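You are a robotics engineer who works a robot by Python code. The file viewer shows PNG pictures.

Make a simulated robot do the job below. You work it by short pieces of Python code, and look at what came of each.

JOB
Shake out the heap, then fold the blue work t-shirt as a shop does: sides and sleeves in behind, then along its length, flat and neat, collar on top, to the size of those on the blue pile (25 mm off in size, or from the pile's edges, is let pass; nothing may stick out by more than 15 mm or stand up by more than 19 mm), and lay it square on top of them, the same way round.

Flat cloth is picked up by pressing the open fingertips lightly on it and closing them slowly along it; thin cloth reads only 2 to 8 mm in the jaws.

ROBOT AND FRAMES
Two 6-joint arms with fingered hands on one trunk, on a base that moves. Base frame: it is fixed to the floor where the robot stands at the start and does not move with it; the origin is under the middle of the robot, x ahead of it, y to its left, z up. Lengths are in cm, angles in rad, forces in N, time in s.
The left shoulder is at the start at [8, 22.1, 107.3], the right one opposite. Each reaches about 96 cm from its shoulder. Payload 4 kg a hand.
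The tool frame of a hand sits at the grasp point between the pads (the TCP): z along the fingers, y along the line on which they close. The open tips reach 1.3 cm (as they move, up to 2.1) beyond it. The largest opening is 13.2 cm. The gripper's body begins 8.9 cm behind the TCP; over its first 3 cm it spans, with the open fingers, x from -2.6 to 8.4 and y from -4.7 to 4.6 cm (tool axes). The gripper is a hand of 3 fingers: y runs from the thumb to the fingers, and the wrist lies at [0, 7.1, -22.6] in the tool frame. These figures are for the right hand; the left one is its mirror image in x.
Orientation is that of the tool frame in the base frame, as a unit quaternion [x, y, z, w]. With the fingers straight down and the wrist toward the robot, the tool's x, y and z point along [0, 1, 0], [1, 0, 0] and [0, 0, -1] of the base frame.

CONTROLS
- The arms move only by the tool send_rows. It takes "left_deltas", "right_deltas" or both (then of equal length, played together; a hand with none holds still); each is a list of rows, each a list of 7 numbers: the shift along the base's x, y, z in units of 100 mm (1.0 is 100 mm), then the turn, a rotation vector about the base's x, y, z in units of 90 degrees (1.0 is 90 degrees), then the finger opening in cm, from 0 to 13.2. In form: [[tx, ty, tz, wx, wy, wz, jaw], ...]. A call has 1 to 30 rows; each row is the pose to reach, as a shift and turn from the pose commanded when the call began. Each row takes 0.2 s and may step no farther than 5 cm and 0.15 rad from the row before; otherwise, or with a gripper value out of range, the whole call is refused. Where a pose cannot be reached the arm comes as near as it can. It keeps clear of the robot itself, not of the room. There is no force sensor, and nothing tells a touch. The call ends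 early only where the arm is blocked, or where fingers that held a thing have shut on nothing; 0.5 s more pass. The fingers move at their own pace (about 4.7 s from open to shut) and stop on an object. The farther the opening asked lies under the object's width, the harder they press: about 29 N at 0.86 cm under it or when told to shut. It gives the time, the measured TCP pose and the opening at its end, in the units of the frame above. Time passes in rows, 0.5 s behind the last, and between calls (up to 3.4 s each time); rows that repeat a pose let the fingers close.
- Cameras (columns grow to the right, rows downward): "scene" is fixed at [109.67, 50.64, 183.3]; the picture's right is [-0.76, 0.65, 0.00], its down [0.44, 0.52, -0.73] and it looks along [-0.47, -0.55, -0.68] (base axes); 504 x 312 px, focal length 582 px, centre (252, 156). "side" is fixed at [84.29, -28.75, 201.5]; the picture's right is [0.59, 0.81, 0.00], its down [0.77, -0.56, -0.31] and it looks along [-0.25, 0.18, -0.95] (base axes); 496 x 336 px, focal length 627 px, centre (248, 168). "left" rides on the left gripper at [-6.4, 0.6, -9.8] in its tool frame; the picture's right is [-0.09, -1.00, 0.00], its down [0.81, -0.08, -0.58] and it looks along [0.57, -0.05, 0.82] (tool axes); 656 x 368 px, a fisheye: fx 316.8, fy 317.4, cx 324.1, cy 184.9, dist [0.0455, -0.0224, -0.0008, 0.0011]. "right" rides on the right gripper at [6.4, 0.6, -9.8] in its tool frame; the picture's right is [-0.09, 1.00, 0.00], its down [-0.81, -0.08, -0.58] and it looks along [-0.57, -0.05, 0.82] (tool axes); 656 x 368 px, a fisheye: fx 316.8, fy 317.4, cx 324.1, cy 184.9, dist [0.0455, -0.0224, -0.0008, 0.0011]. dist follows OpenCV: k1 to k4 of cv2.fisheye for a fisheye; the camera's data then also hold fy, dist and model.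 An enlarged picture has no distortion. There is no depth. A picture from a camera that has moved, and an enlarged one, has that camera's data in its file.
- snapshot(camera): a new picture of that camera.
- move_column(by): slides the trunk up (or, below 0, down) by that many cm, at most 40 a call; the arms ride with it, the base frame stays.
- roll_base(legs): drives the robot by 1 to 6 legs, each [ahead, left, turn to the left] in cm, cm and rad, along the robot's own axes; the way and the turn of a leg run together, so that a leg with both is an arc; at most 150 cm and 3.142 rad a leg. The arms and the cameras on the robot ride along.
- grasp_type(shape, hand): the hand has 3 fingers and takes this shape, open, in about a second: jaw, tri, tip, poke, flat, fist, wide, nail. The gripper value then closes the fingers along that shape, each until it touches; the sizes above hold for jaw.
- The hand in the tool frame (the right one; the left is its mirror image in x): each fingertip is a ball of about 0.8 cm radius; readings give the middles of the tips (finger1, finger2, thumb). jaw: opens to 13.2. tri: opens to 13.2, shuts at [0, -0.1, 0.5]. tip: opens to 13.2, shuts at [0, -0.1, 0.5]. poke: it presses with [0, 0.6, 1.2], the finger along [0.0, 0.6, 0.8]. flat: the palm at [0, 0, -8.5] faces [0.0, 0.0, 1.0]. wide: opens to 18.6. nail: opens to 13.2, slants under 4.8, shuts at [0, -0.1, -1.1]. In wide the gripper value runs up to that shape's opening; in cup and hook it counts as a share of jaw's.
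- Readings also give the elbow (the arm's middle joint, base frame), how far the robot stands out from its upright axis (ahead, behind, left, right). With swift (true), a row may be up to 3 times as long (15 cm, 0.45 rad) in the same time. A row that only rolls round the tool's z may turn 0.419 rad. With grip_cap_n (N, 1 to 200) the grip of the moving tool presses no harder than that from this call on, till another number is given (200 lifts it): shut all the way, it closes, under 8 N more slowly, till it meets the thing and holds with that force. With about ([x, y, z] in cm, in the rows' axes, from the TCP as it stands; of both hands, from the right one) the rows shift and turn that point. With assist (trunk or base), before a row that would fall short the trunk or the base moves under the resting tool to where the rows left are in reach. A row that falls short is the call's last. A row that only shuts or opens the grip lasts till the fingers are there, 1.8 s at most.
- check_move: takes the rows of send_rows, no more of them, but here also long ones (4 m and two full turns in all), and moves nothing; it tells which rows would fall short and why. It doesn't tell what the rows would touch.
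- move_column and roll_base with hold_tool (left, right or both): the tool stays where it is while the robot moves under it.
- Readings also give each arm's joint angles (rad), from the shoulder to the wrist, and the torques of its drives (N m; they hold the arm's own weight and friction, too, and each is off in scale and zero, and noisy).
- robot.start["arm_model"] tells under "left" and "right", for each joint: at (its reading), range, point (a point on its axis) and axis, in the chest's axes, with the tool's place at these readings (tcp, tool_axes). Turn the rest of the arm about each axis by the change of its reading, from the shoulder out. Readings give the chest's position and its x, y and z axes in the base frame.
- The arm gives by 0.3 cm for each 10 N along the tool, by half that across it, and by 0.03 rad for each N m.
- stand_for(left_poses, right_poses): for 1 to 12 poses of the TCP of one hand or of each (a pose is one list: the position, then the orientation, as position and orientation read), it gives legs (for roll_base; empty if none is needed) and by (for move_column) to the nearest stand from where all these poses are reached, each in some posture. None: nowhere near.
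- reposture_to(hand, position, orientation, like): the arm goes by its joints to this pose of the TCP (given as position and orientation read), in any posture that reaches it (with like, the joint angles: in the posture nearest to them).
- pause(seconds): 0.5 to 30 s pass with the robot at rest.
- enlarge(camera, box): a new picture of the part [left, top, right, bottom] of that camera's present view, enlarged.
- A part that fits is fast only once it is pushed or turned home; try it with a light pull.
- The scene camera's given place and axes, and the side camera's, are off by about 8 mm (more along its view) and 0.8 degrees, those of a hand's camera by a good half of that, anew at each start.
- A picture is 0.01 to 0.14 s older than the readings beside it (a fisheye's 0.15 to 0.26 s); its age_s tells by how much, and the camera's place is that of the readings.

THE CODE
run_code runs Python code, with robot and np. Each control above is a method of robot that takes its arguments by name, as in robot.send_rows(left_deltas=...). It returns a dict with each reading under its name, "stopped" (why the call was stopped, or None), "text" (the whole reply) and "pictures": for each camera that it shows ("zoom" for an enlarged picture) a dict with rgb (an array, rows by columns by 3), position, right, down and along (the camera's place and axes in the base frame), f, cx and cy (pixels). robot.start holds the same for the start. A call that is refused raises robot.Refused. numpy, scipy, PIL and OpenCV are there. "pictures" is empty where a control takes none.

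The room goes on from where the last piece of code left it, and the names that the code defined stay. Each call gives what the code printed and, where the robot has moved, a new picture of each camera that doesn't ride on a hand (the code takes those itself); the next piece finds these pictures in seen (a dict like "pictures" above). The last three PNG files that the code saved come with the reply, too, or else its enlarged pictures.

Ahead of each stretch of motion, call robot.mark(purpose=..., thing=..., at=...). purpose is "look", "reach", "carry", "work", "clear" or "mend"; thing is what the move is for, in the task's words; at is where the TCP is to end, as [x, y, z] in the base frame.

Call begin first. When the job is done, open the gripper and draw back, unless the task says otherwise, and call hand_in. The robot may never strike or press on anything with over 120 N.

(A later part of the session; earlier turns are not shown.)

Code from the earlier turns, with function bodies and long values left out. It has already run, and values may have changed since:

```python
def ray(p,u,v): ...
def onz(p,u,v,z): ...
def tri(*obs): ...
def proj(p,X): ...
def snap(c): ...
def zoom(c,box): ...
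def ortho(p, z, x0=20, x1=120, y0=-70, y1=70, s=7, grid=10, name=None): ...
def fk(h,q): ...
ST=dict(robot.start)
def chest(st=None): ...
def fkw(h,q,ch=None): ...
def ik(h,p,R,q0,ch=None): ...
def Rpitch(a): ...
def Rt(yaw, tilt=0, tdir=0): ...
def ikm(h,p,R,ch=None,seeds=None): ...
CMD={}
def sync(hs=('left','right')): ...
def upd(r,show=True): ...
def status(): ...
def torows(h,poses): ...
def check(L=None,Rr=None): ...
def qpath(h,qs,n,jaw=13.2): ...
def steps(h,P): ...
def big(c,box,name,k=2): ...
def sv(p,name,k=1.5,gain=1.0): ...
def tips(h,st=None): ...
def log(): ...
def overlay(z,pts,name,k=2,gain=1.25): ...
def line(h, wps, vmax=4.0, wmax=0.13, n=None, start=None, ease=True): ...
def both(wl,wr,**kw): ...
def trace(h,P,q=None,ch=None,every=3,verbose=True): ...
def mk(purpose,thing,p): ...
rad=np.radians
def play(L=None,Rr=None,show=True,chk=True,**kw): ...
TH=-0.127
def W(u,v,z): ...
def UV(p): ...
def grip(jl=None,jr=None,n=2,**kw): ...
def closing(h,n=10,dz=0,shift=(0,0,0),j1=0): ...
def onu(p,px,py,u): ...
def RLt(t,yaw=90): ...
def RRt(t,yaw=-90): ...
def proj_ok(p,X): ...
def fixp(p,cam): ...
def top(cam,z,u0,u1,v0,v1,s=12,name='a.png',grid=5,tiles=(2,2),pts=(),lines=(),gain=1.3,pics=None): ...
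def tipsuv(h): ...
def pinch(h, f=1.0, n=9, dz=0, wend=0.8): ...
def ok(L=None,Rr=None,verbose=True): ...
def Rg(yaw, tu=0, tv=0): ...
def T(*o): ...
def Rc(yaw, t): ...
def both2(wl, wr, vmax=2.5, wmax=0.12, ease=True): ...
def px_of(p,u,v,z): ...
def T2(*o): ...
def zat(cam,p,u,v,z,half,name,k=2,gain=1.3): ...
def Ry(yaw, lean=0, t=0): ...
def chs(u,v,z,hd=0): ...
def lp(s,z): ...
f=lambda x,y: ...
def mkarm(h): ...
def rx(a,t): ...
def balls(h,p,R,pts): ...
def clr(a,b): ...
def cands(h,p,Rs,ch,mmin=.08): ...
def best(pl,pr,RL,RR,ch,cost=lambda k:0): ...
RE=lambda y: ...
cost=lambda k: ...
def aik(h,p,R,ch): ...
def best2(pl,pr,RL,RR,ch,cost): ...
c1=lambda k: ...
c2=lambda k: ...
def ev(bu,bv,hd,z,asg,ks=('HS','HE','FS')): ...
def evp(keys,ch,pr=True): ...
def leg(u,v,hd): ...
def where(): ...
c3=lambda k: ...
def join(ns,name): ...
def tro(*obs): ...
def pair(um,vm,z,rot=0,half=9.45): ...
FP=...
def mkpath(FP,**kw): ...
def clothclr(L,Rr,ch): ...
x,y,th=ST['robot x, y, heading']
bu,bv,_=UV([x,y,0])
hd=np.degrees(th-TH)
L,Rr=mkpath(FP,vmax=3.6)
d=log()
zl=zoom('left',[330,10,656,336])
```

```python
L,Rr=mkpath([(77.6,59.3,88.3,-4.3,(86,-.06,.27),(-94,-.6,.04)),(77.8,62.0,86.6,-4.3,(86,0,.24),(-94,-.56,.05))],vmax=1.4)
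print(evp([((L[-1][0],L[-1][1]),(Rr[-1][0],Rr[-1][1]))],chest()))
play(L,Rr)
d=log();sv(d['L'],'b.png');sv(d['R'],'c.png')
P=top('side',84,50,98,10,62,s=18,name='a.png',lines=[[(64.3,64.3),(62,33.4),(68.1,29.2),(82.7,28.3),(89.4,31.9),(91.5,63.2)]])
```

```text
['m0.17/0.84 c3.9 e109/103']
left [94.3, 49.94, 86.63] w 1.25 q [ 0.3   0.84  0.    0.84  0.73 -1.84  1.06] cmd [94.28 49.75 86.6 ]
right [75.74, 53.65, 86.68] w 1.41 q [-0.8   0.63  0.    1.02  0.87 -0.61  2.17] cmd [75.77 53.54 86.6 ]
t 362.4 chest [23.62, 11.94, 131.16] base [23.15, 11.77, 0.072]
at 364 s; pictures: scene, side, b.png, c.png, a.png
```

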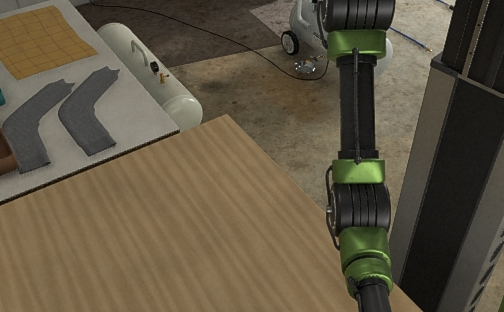

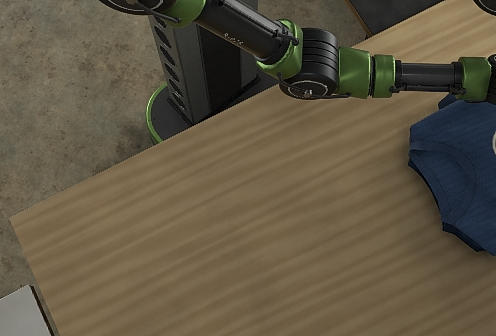

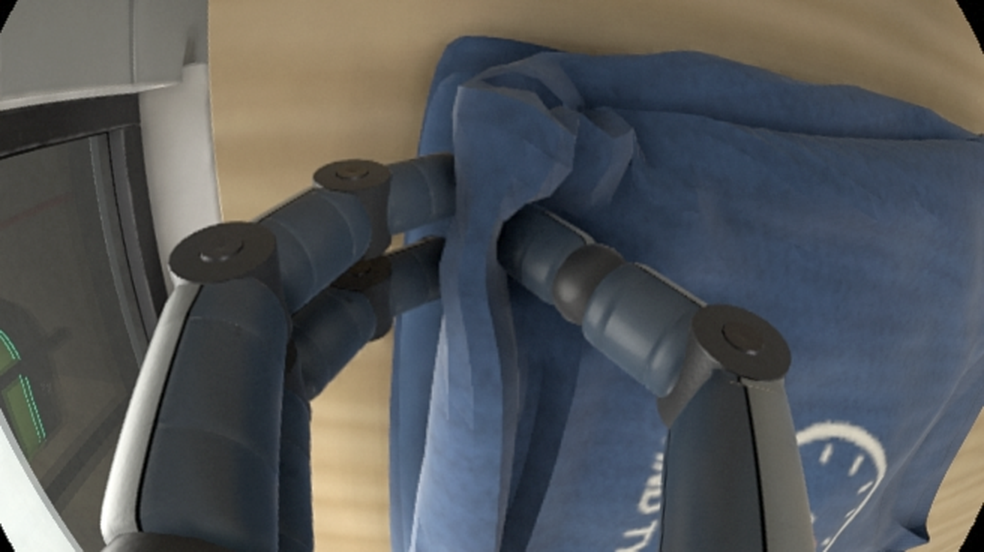

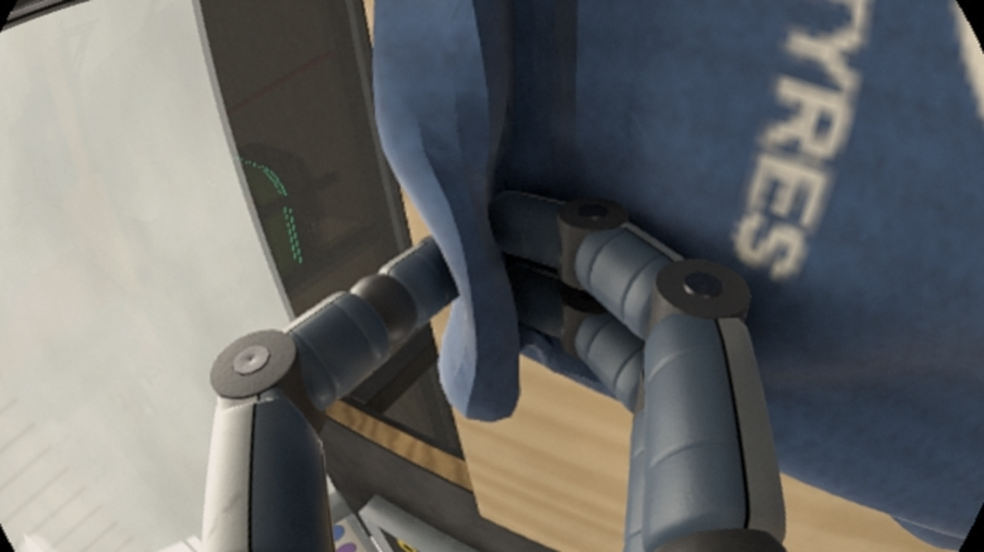

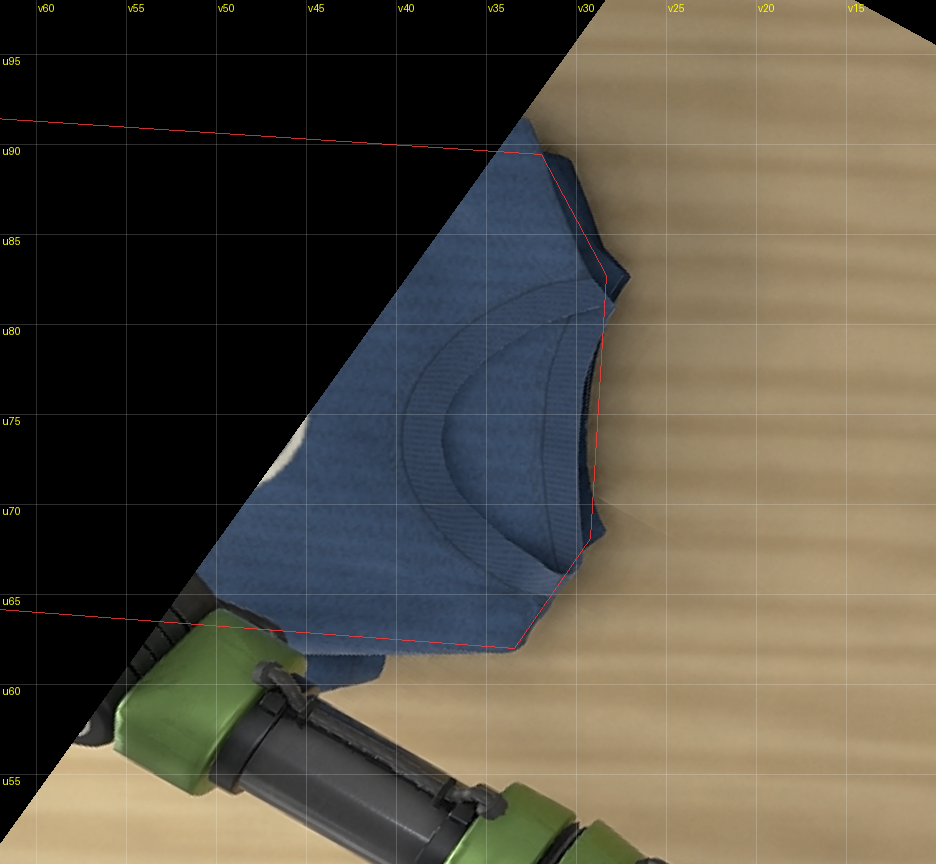

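```python
zl=zoom('left',[330,0,656,326]);overlay(zl,[],'a.png',1.5,1.3)
zr=zoom('right',[330,42,656,368]);overlay(zr,[],'b.png',1.5,1.5)
PILE=[(64.3,64.3),(62,33.4),(68.1,29.2),(82.7,28.3),(89.4,31.9),(91.5,63.2),(64.3,64.3)]
top('left',83.8,55,100,22,70,s=13,name='l.png',pics=[zl,d['L']],gain=1.3,lines=[PILE]);top('right',83.8,55,100,22,70,s=13,name='r.png',pics=[zr,d['R']],gain=1.5,lines=[PILE])
join(['l.png','r.png'],'c.png');print(UV(np.array(d['L']['position'])),UV(np.array(d['R']['position'])))
```

```text
[91.09 61.84 97.63] [73.94 56.58 94.97]
at 367 s; pictures: a.png, b.png, c.png
```

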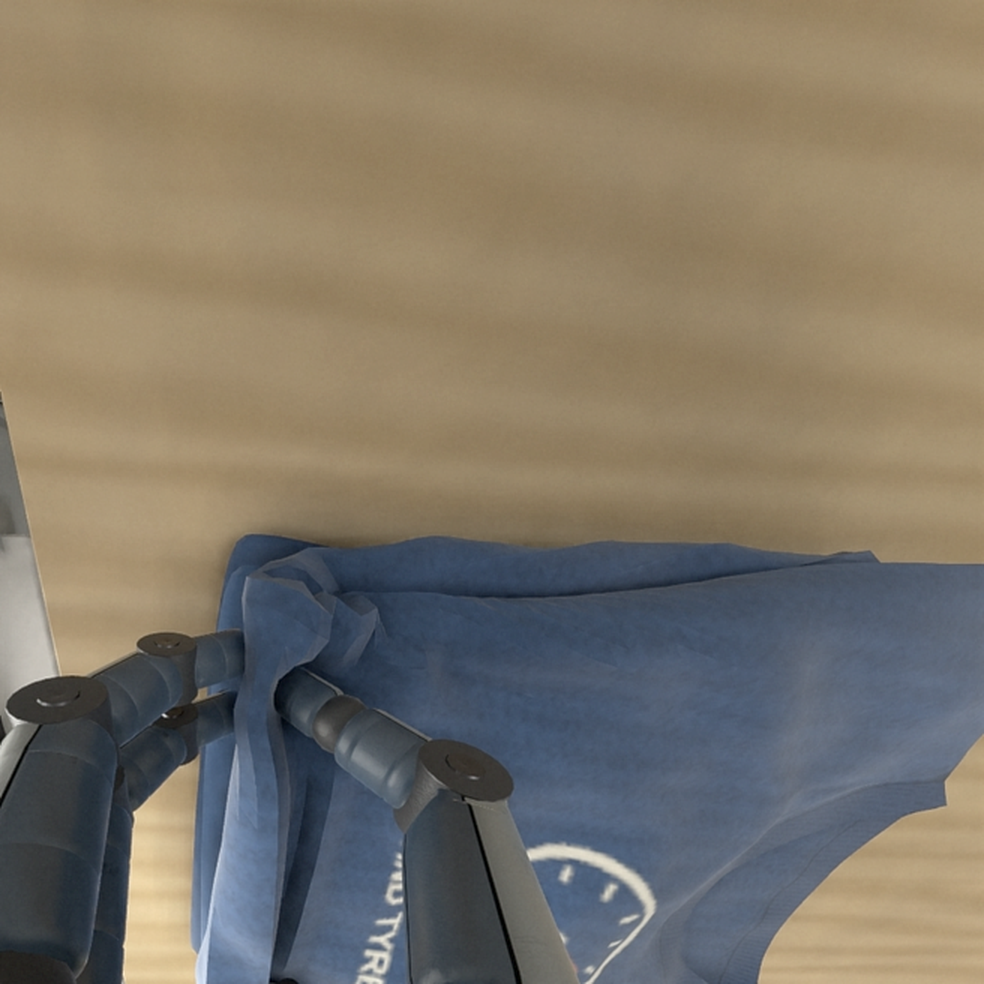

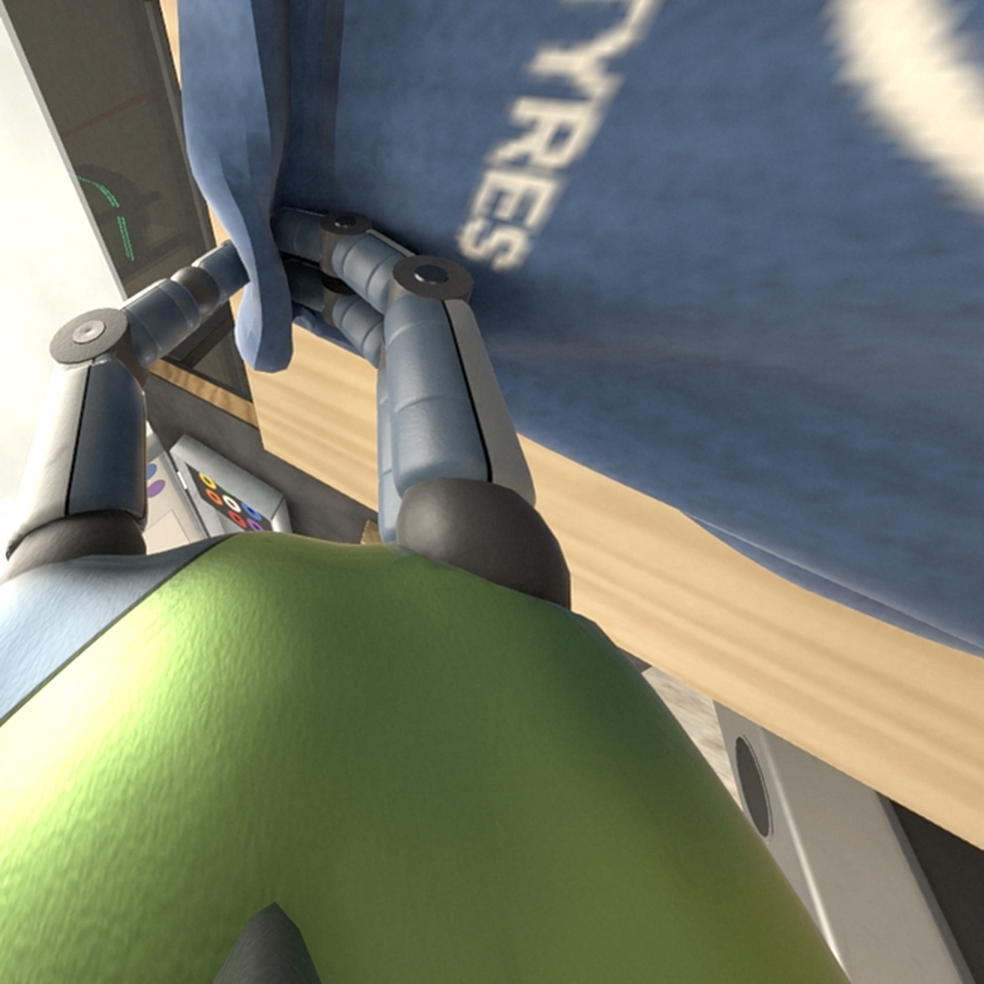

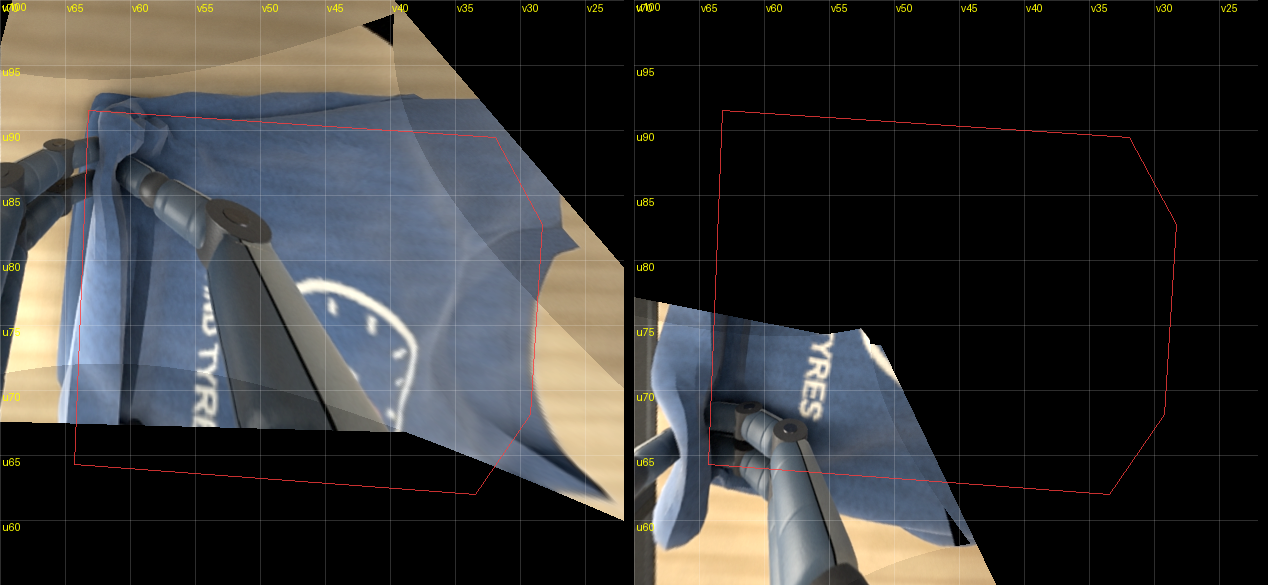

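```python
BP=[(77.3,55,92.5,-4,(86,-.14,.32),(-94,-.65,.03)),
    (76.8,45,103,-3.5,(87,-.27,.44),(-93,-.72,0)),
    (76.4,35,113.8,-2.5,(88,-.3,.44),(-92,-.62,0)),
    (76.4,29,117.2,-1.5,(89,-.3,.38),(-91,-.52,.04)),
    (76.5,23,116.2,-1,(90,-.24,.34),(-90,-.46,.1)),
    (76.5,14,106.5,-1,(90,-.12,.28),(-90,-.45,.22)),
    (76.4,4,95.5,-1,(90,-.1,.28),(-90,-.4,.36)),
    (76.3,-4.5,86.5,-1,(90,-.1,.32),(-90,-.3,.36))]
L,Rr=mkpath(BP,vmax=3.8)
print(len(L),evp([((a[0],a[1]),(b[0],b[1])) for a,b in list(zip(L,Rr))[::3]+[(L[-1],Rr[-1])]],chest()),clothclr(L,Rr,chest()),ok(L,Rr))
print(evp([((pair(76.3,v,z,-1)[0],Ry(90,-.1,.34)),(pair(76.3,v,z,-1)[1],Ry(-90,l,.36))) for v,z,l in[(-7,83.5,-.2),(-11,83.5,-.1),(-12,88,-.1)]],chest()))
```

```text
30 ['m0.15/0.81 c3.8 e108/102', 'm0.06/0.68 c2.7 e105/98', 'm0.07/0.56 c3.0 e104/97', 'm0.09/0.40 c4.2 e104/97', 'm0.11/0.23 c5.2 e107/99', 'm0.13/0.16 c5.5 e109/101', 'm0.20/0.09 c5.8 e108/97', 'm0.35/0.07 c6.5 e106/93', 'm0.56/0.14 c7.2 e105/93', 'm0.83/0.11 c6.7 e105/93', 'm0.89/0.09 c6.4 e106/93'] [15.5, 8.9, 3.7, 2.4, 4.1, 6.4, 8.3, 11.6, 16.0, 19.0] True
['m0.70/0.10 c5.9 e108/93', 'XL', 'm0.55/-0.06 c5.6 e112/93']
at 367 s; pictures: scene, side
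```

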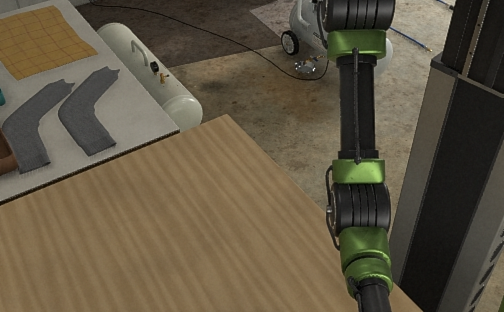

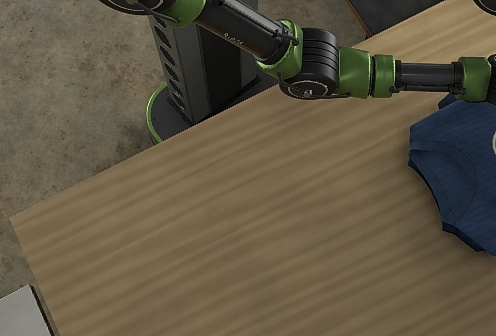

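```python
mk('mend','blue work t-shirt, back onto the table to close its side folds',W(85.7,-6.5,84))
play(L,Rr)
d=log();sv(d['L'],'b.png');sv(d['R'],'c.png')
P=top('side',81.3,50,98,-20,45,s=15,name='a.png',lines=[PILE])
```

```text
left [84.52, -15.28, 86.5] w 1.06 q [-0.74  0.75  0.    0.96  0.6  -1.07  1.88] cmd [ 84.47 -15.49  86.5 ]
right [65.77, -12.55, 86.53] w 1.39 q [ 0.63 -0.22  0.    2.22  1.14 -1.92  1.47] cmd [ 65.76 -12.77  86.5 ]
t 374.5 chest [23.52, 11.6, 131.16] base [23.15, 11.78, 0.072]
at 375 s; pictures: scene, side, b.png, c.png, a.png
```

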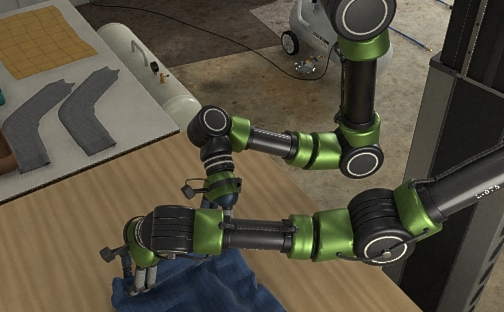

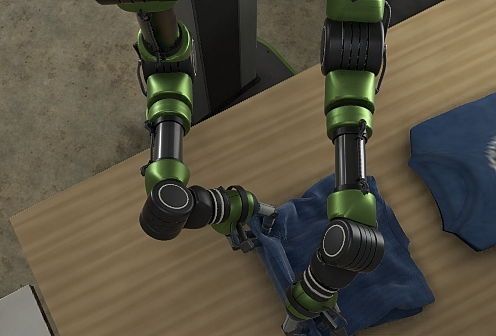

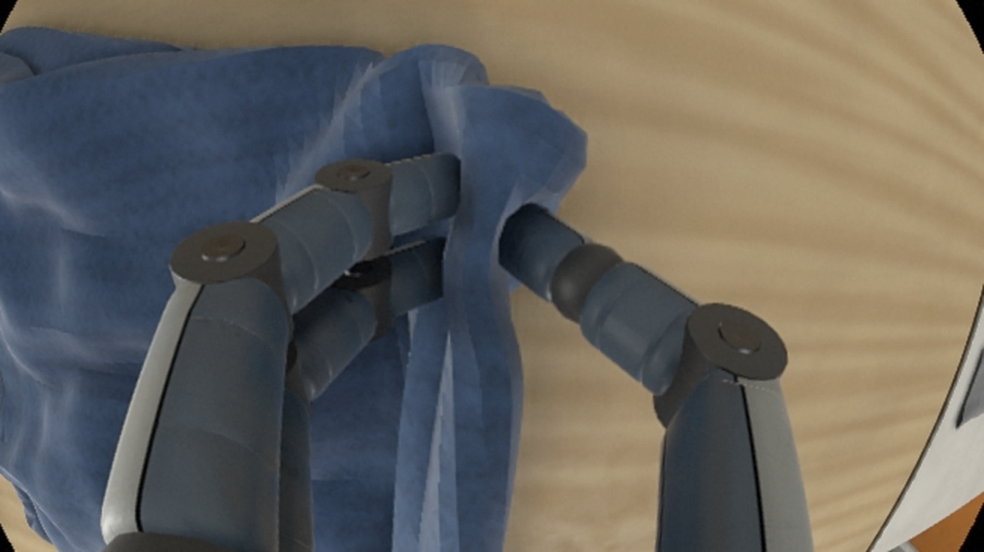

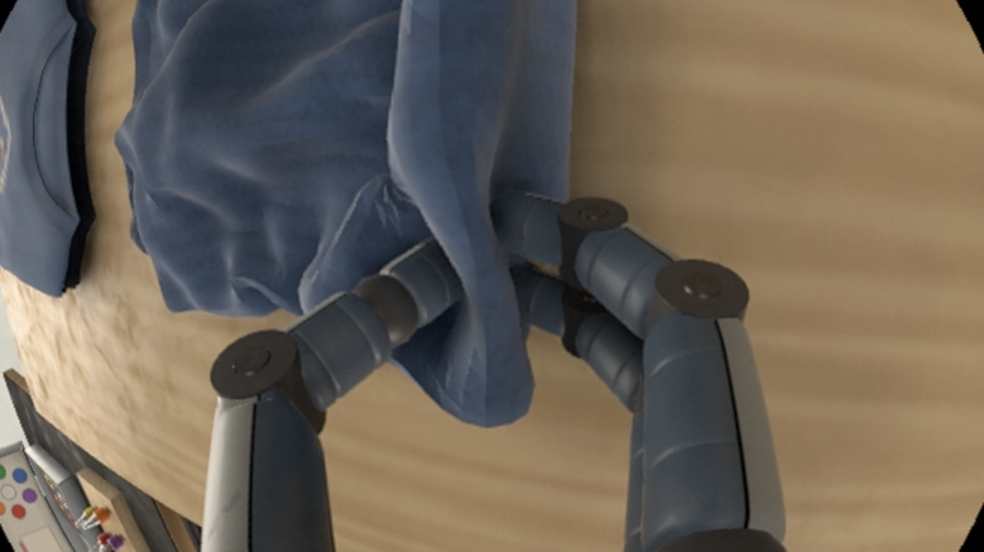

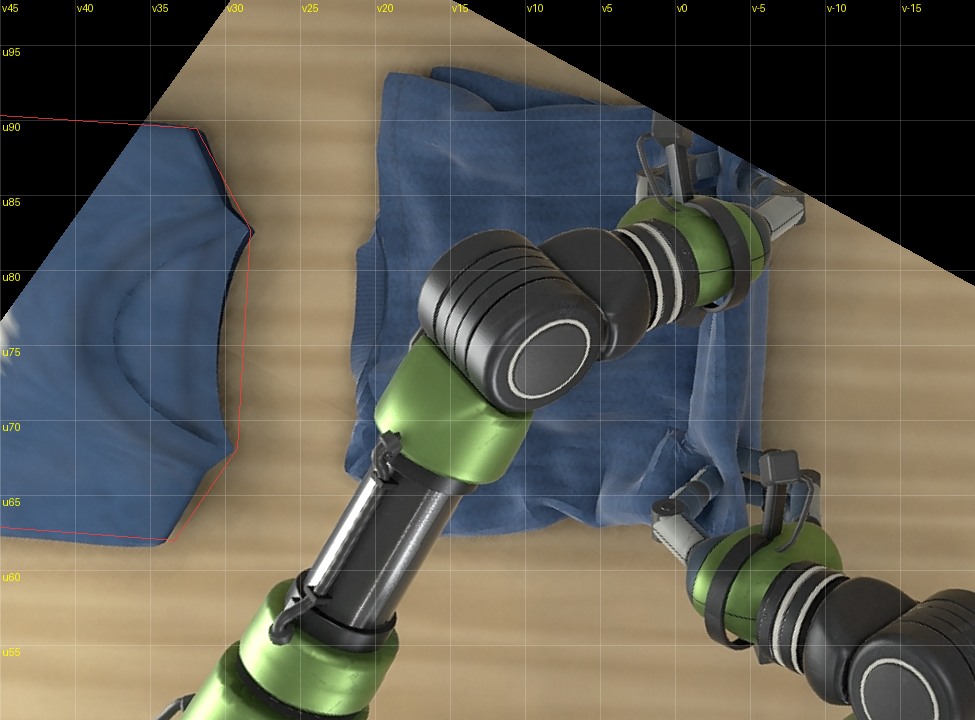

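```python
L,Rr=mkpath([(76.3,-7,83.4,-1,(90,-.1,.34),(-90,-.22,.36))],vmax=1.5)
a=[(L[-1][0]+W(0,-.15,0)*i,L[-1][1],1.2+.45*i) for i in range(1,7)];b=[(Rr[-1][0]+W(0,-.1,0)*i,Rr[-1][1],1.4+.42*i) for i in range(1,7)]
L+=a+[a[-1]];Rr+=b+[b[-1]]
sL,sR=CMD['left'],CMD['right'];CMD['left'],CMD['right']=list(L[-1]),list(Rr[-1])
a,b=both2([(W(85.7,-8.5,87),Ry(90,-.1,.34),3.9),(W(87,-3,93),Ry(90,-.08,.3),3.5),(W(89,9,95),Ry(90,0,.2),3.2)],
          [(W(66.8,-8,87),Ry(-90,-.3,.38),3.9),(W(66,-3,93),Ry(-90,-.36,.38),3.5),(W(64,7,95),Ry(-90,-.4,.35),3.2)],vmax=2.6)
CMD['left'],CMD['right']=sL,sR
L+=a;Rr+=b
print(len(L),evp([((a[0],a[1]),(b[0],b[1])) for a,b in list(zip(L,Rr))[::3]+[(L[-1],Rr[-1])]],chest()),ok(L,Rr))
play(L,Rr)
d=log();sv(d['L'],'b.png');sv(d['R'],'c.png')
P=top('side',81.3,50,98,-20,45,s=15,name='a.png',lines=[PILE])
```

```text
27 ['m0.88/0.09 c6.4 e106/93', 'm0.76/0.09 c6.1 e107/93', 'm0.70/0.10 c5.9 e108/93', 'm0.67/0.09 c5.9 e108/93', 'm0.65/0.08 c5.8 e109/93', 'm0.78/-0.00 c6.4 e108/93', 'm0.82/0.02 c8.4 e108/93', 'm0.68/0.10 c10.6 e108/93', 'm0.55/0.09 c13.1 e108/93', 'm0.50/0.08 c12.7 e108/93'] True
left [89.43, -2.1, 95.03] w 3.23 q [-0.54  0.81  0.    1.14  0.59 -1.52  1.94] cmd [89.42 -2.35 95.  ]
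right [64.43, -0.97, 95.06] w 3.21 q [ 0.3  -0.27  0.    2.5   1.15 -1.73  1.84] cmd [64.37 -1.16 95.  ]
t 380.7 chest [23.54, 11.65, 131.16] base [23.15, 11.78, 0.072]
at 381 s; pictures: scene, side, b.png, c.png, a.png
```

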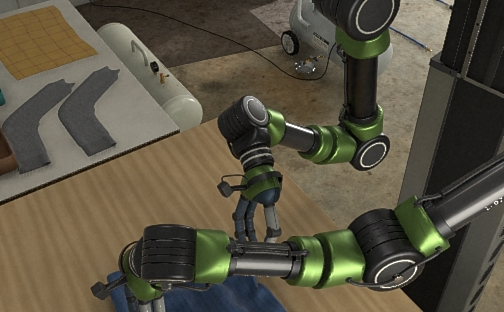

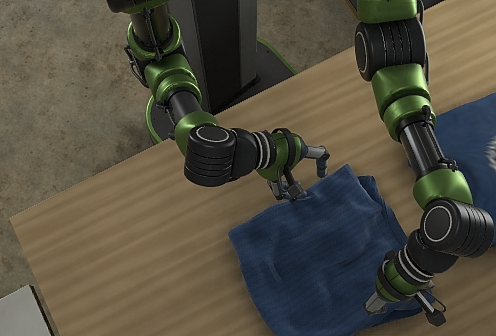

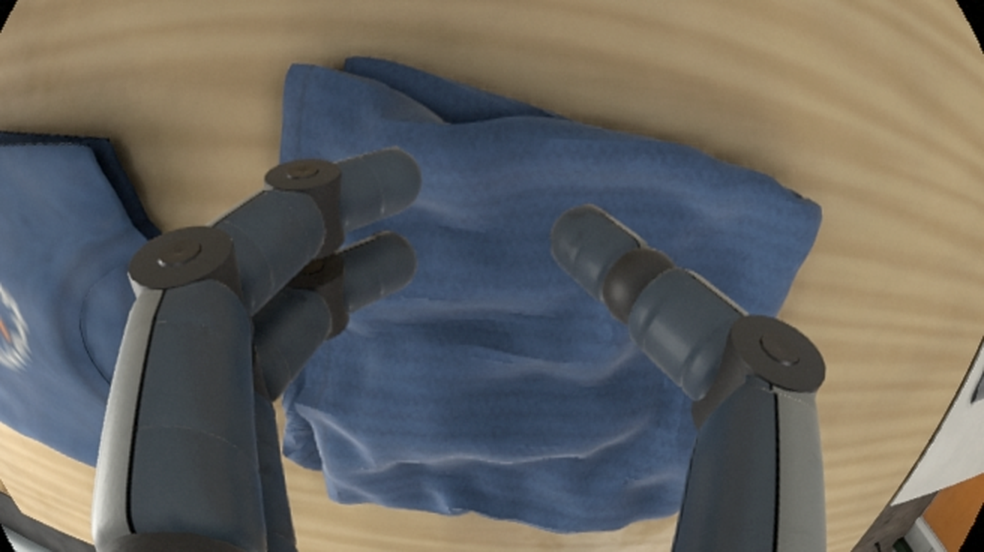

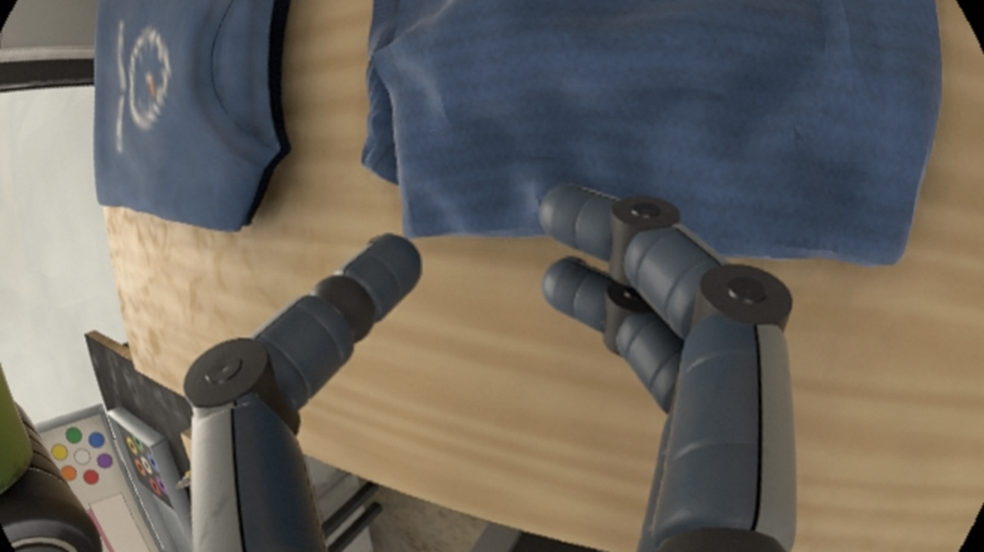

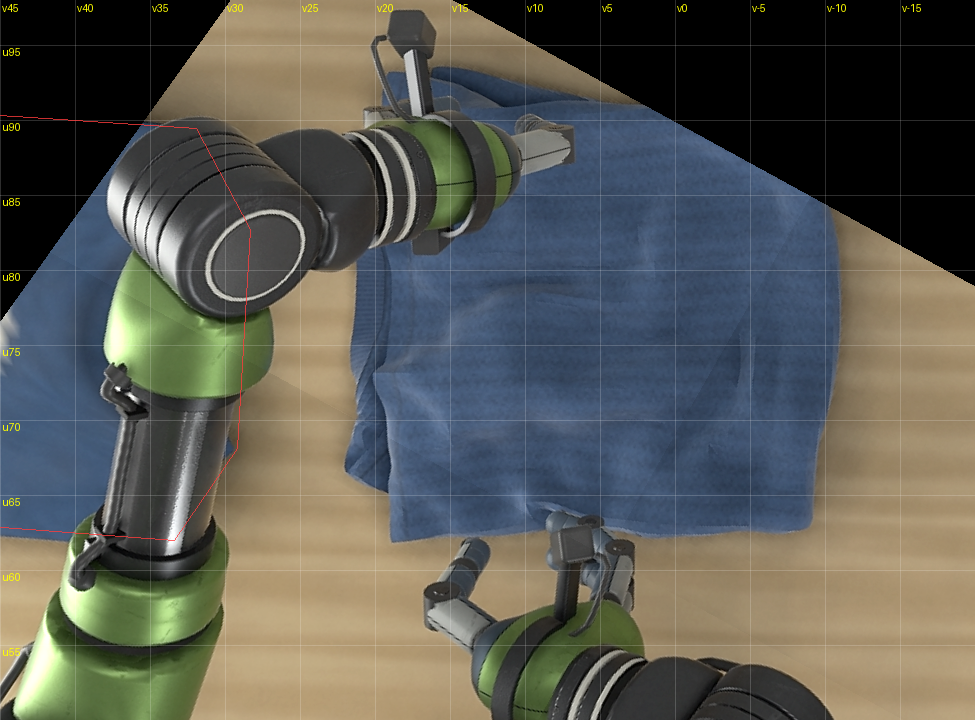

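```python
mk('mend','hem corners of the blue work t-shirt',W(90.8,18,82))
d0=d
L,Rr=both2([(W(90.3,15.5,90),Ry(90,-.05,.15),2.8),(W(90.8,18,85.5),Ry(90,-.12,.1),2.8)],[(W(64.3,15,90),Ry(-90,-.15,.4),2.8),(W(64.3,17.8,85.5),Ry(-90,.05,.42),2.8)],vmax=3)
print(len(L),evp([((a[0],a[1]),(b[0],b[1])) for a,b in list(zip(L,Rr))[::3]+[(L[-1],Rr[-1])]],chest()))
for y in(-90,-60,-30,0,30,-120,-150):
    print(y,[evp([((L[-1][0],L[-1][1]),(W(64.3,17.8,82.3),Ry(y,l,t)))],chest())[0] for l,t in[(0,0),(.1,.2),(0,.3),(-.15,.2)]])
```

```text
9 ['m0.50/0.07 c12.4 e108/93', 'm0.50/0.10 c10.0 e107/94', 'm0.54/0.22 c8.0 e107/93', 'm0.57/0.29 c8.2 e108/93']
-90 ['m0.57/0.38 c10.0 e108/93', 'm0.57/0.43 c8.0 e108/93', 'm0.57/0.38 c10.1 e108/93', 'm0.57/0.41 c11.9 e108/93']
-60 ['m0.57/0.07 c9.4 e108/93', 'm0.57/0.22 c9.8 e108/93', 'm0.57/0.31 c11.9 e108/93', 'm0.57/0.21 c12.8 e108/93']
-30 ['m0.57/-0.23 c6.4 e108/94', 'm0.57/-0.09 c9.7 e108/93', 'm0.57/-0.07 c11.2 e108/93', 'm0.57/-0.17 c11.4 e108/94']
0 ['m0.57/-0.49 c2.8 e108/95', 'm0.57/-0.51 c-1.2 e108/95', 'm0.57/-0.57 c-2.9 e108/96', 'm0.57/-0.59 c-1.2 e108/96']
30 ['m0.57/-0.64 c-0.3 e108/95', 'm0.57/-0.59 c-2.4 e108/95', 'm0.57/-0.65 c-4.3 e108/95', 'm0.57/-0.72 c-3.8 e108/96']
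-120 ['m0.57/0.30 c9.4 e108/93', 'm0.57/0.25 c5.2 e108/93', 'm0.57/0.25 c6.1 e108/93', 'm0.57/0.34 c10.1 e108/93']
-150 ['m0.57/0.01 c6.9 e108/93', 'm0.57/0.01 c1.9 e108/93', 'm0.57/0.05 c1.2 e108/93', 'm0.57/0.10 c5.0 e108/93']
at 381 s; pictures: none, as the robot has not moved
```

```python
L,Rr=both2([(W(90.3,15.5,90),Ry(90,-.05,.15),2.8),(W(90.8,18,85.5),Ry(90,-.12,.1),2.8)],[(W(64.3,15,90),Ry(-90,-.15,.25),2.8),(W(64.3,17.8,85.5),Ry(-90,.1,.08),2.8)],vmax=3)
play(L,Rr)
d=log();sv(d['L'],'a.png');sv(d['R'],'b.png')
top('left',81.5,82,98,8,26,s=28,name='l.png',pics=[d['L']],gain=1.3);top('right',81.5,57,73,8,26,s=28,name='r.png',pics=[d['R']],gain=1.3)
join(['l.png','r.png'],'c.png');print(UV(np.array(d['L']['position'])),UV(np.array(d['R']['position'])))
```

```text
left [92.35, 6.6, 85.56] w 2.91 q [-0.35  0.8   0.    0.87  0.79 -1.45  1.68] cmd [92.35  6.35 85.5 ]
right [66.02, 9.8, 85.52] w 2.95 q [-0.39 -0.02  0.    2.15  0.45 -1.7   2.28] cmd [66.04  9.51 85.5 ]
t 383.3 chest [23.6, 11.74, 131.16] base [23.15, 11.78, 0.072]
[96.07 20.01 95.81] [69.89 18.48 95.86]
at 383 s; pictures: scene, side, a.png, b.png, c.png
```

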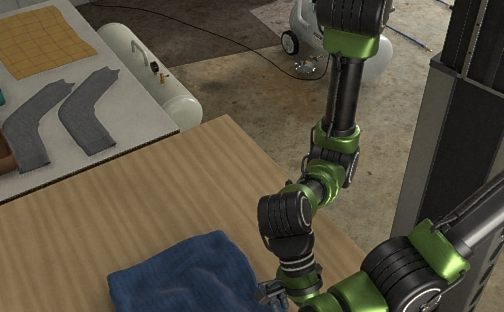

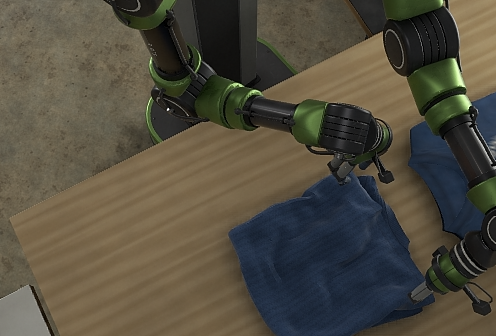

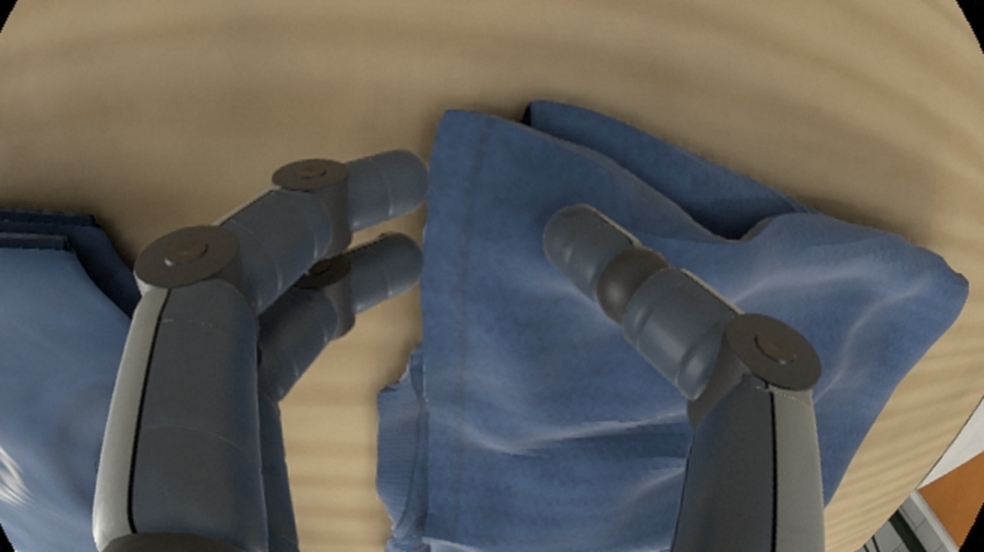

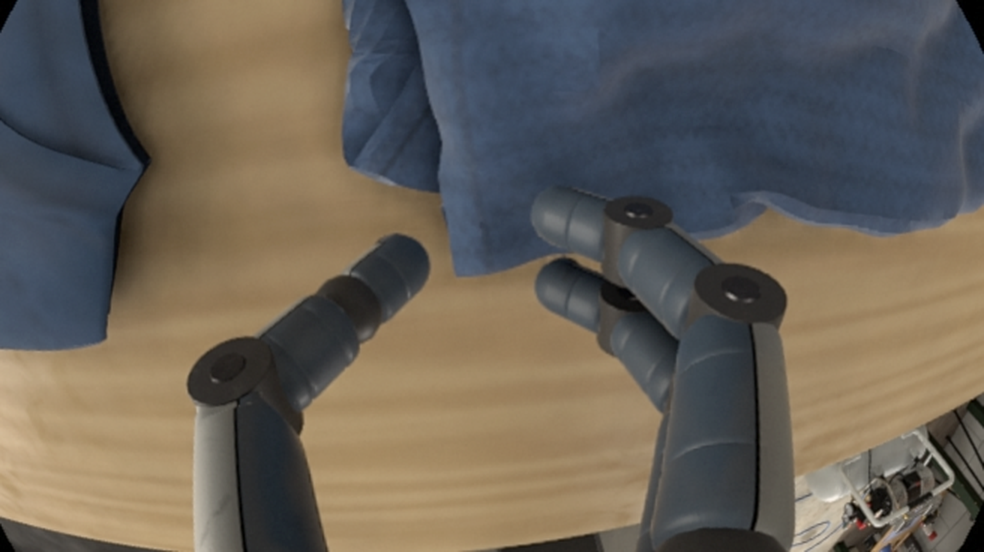

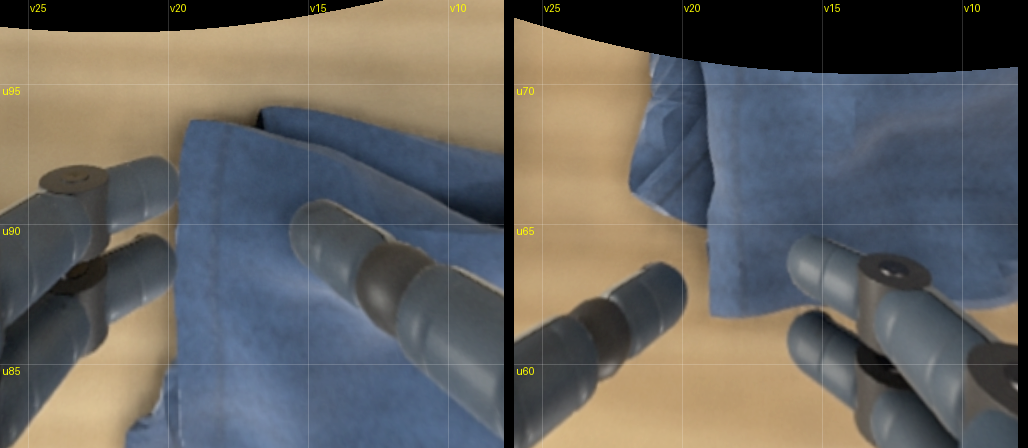

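```python
L,Rr=both2([(W(91.3,17.9,82.0),Ry(90,-.12,.08),2.9)],[(W(63.4,17.4,82.0),Ry(-90,.13,.03),2.9)],vmax=1.2)
play(L,Rr,show=False)
print(tipsuv('left'),tipsuv('right'))
sv(snap('left'),'l.png',1);sv(snap('right'),'r.png',1);join(['l.png','r.png'],'a.png')
play(pinch('left',-.7,8,dz=-.25),pinch('right',.7,8,dz=-.25),chk=False)
d=log();sv(d['L'],'b.png');sv(d['R'],'c.png')
```

```text
[[92.57 20.36 81.34]
 [90.11 20.3  81.17]
 [91.25 15.85 81.95]] [[64.66 15.49 81.82]
 [62.25 15.31 81.68]
 [63.44 19.96 81.36]]
left [92.96, 7.15, 81.78] w 0.83 q [-0.34  0.86  0.    0.64  0.82 -1.36  1.56] cmd [92.93  6.92 81.75]
right [65.24, 10.22, 81.85] w 0.85 q [-0.41 -0.04  0.    2.06  0.44 -1.65  2.28] cmd [65.19  9.96 81.75]
t 389.7 chest [23.56, 11.72, 131.16] base [23.15, 11.78, 0.072]
at 390 s; pictures: scene, side, a.png, b.png, c.png
```

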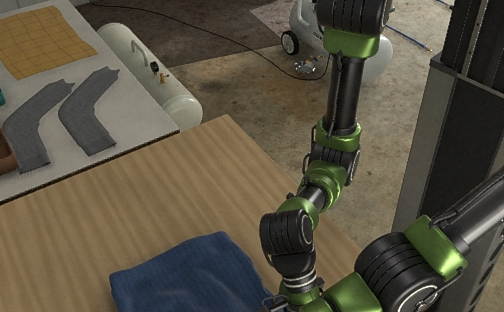

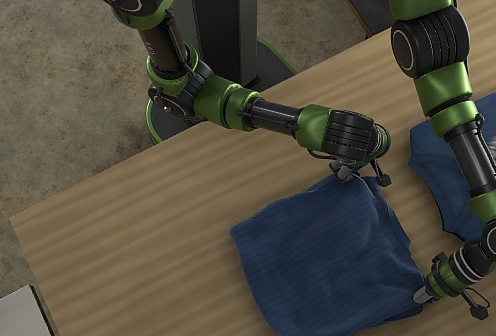

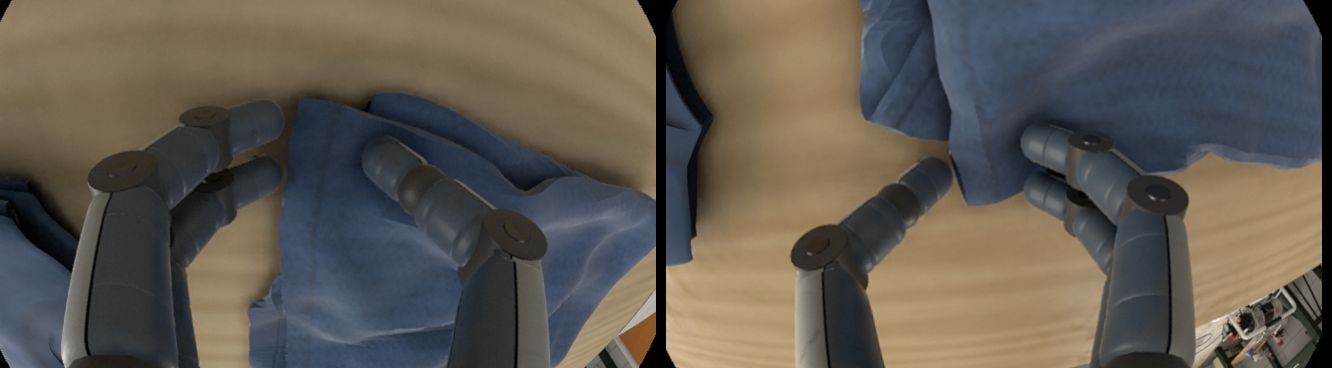

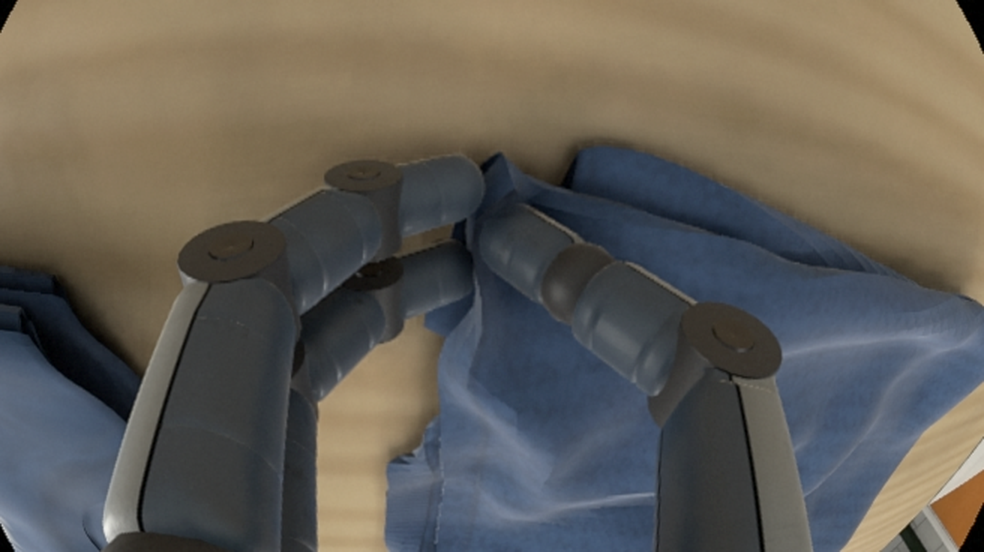

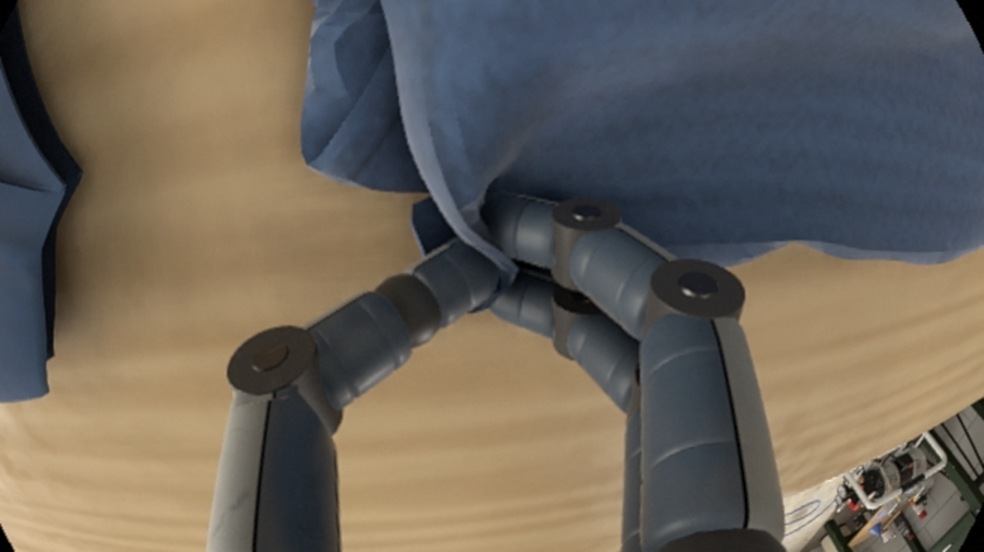

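```python
mk('mend','hem half of the blue work t-shirt',W(91,-41,83))
L,Rr=both2([(W(91.2,16.5,85.5),Ry(90,-.12,.18),0),(W(91,6,95.5),Ry(90,-.1,.35),0),(W(90.8,-7,106.5),Ry(90,-.1,.55),0)],
           [(W(63.4,16,85.5),Ry(-90,0,.12),0),(W(63.3,6,95.5),Ry(-90,-.28,.42),0),(W(63.2,-7,106.5),Ry(-90,-.3,.75),0)],vmax=3)
print(len(L),evp([((a[0],a[1]),(b[0],b[1])) for a,b in list(zip(L,Rr))[::2]+[(L[-1],Rr[-1])]],chest()),ok(L,Rr))
x,y,th=ST['robot x, y, heading'];bu,bv,_=UV([x,y,0]);hd=np.degrees(th-TH)
chsP=[chs(bu+(16.5-bu)*s,bv+(-10-bv)*s,131.2,hd+(-28-hd)*s) for s in np.linspace(0,1,5)]
print([evp([((L[-1][0],L[-1][1]),(Rr[-1][0],Rr[-1][1]))],c)[0] for c in chsP])
print([evp([((W(90.7,-41,83),Ry(90,l,t)),(W(63.2,-41,83),Ry(-90,0,.3)))],chsP[-1])[0] for l,t in[(0,.3),(-.2,.4)]])
```

```text
['right hand would fall short: row 9, 10, 11, 12, 13, 14, 15, 16 (row 9: joint 3 at its end (1 is at the shoulder); short by 2.6 cm and 0.052 rad; the last pose is in reach']
16 ['m0.65/0.36 c8.2 e109/93', 'm0.62/0.30 c8.8 e106/93', 'm0.63/0.15 c9.8 e106/93', 'm0.65/0.04 c11.5 e106/94', 'm0.67/-0.04 c12.1 e107/94', 'm0.71/-0.10 c12.5 e108/94', 'm0.75/-0.13 c13.0 e110/93', 'm0.79/-0.13 c13.5 e111/93', 'm0.80/-0.13 c13.6 e112/93'] False
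['m0.81/-0.12 c13.6 e112/93', 'm0.63/-0.11 c11.4 e107/93', 'm0.49/-0.00 c9.3 e104/93', 'm0.36/0.17 c6.8 e101/94', 'm0.24/0.38 c4.0 e100/96']
['m0.71/0.18 c13.0 e108/95', 'm0.94/0.18 c12.7 e103/95']
at 390 s; pictures: scene, side
```

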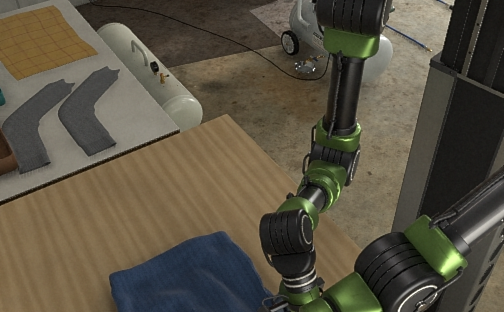

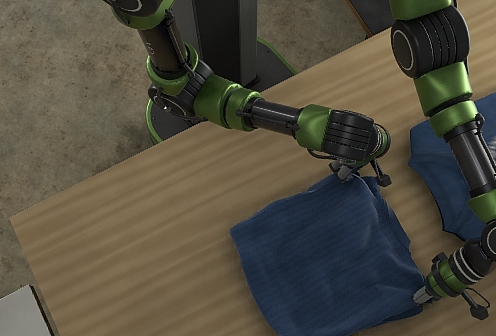

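```python
def holdsearch(pl,pr,chsP,OL,OR):
    res=[]
    for ol in OL:
        A=[aik('left',pl,Ry(*ol),c) for c in chsP]
        if any(a is None for a in A):continue
        for orr in OR:
            B=[aik('right',pr,Ry(*orr),c) for c in chsP]
            if any(a is None for a in B):continue
            m=min(a[2] for a in A+B);c=min(clr(balls('left',pl,Ry(*ol),a[1]),balls('right',pr,Ry(*orr),b[1])) for a,b in zip(A,B))
            res.append((round(float(min(m*25,c)),2),round(float(m),2),round(float(c),1),ol,orr))
    res.sort(reverse=True);return res
pl,pr=W(91.1,12.5,89),W(63.4,12.2,89)
res=holdsearch(pl,pr,chsP,[(90,l,t) for l in(-.2,-.1,0) for t in(.15,.3,.45)],[(-90,l,t) for l in(-.3,-.45,-.6) for t in(0,.15,.3)]);print(res[:5])
ol,orr=res[0][3:]
L,Rr=both2([(W(91.2,16.7,85),Ry(90,-.12,.16),0),(pl,Ry(*ol),0)],[(W(63.4,16.3,85),Ry(-90,-.1,.08),0),(pr,Ry(*orr),0)],vmax=2.5)
play(L,Rr)
d=log();sv(d['L'],'b.png');sv(d['R'],'c.png')
```

```text
[(1.26, 0.24, 1.3, (90, -0.2, 0.45), (-90, -0.6, 0)), (0.92, 0.16, 0.9, (90, -0.2, 0.3), (-90, -0.6, 0)), (0.9, 0.25, 0.9, (90, -0.1, 0.45), (-90, -0.6, 0)), (0.86, 0.24, 0.9, (90, -0.2, 0.45), (-90, -0.6, 0.15)), (0.68, 0.24, 0.7, (90, -0.2, 0.45), (-90, -0.45, 0))]
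left [91.9, 1.03, 88.98] w 0.59 q [-0.44  0.59  0.    1.25  0.8  -1.25  1.62] cmd [91.95  0.86 89.  ]
right [64.45, 4.35, 89.06] w 0.78 q [ 0.21 -0.19  0.    2.17  1.32 -1.7   1.96] cmd [64.43  4.07 89.  ]
t 392.4 chest [23.54, 11.7, 131.16] base [23.15, 11.78, 0.072]
at 393 s; pictures: scene, side, b.png, c.png
```

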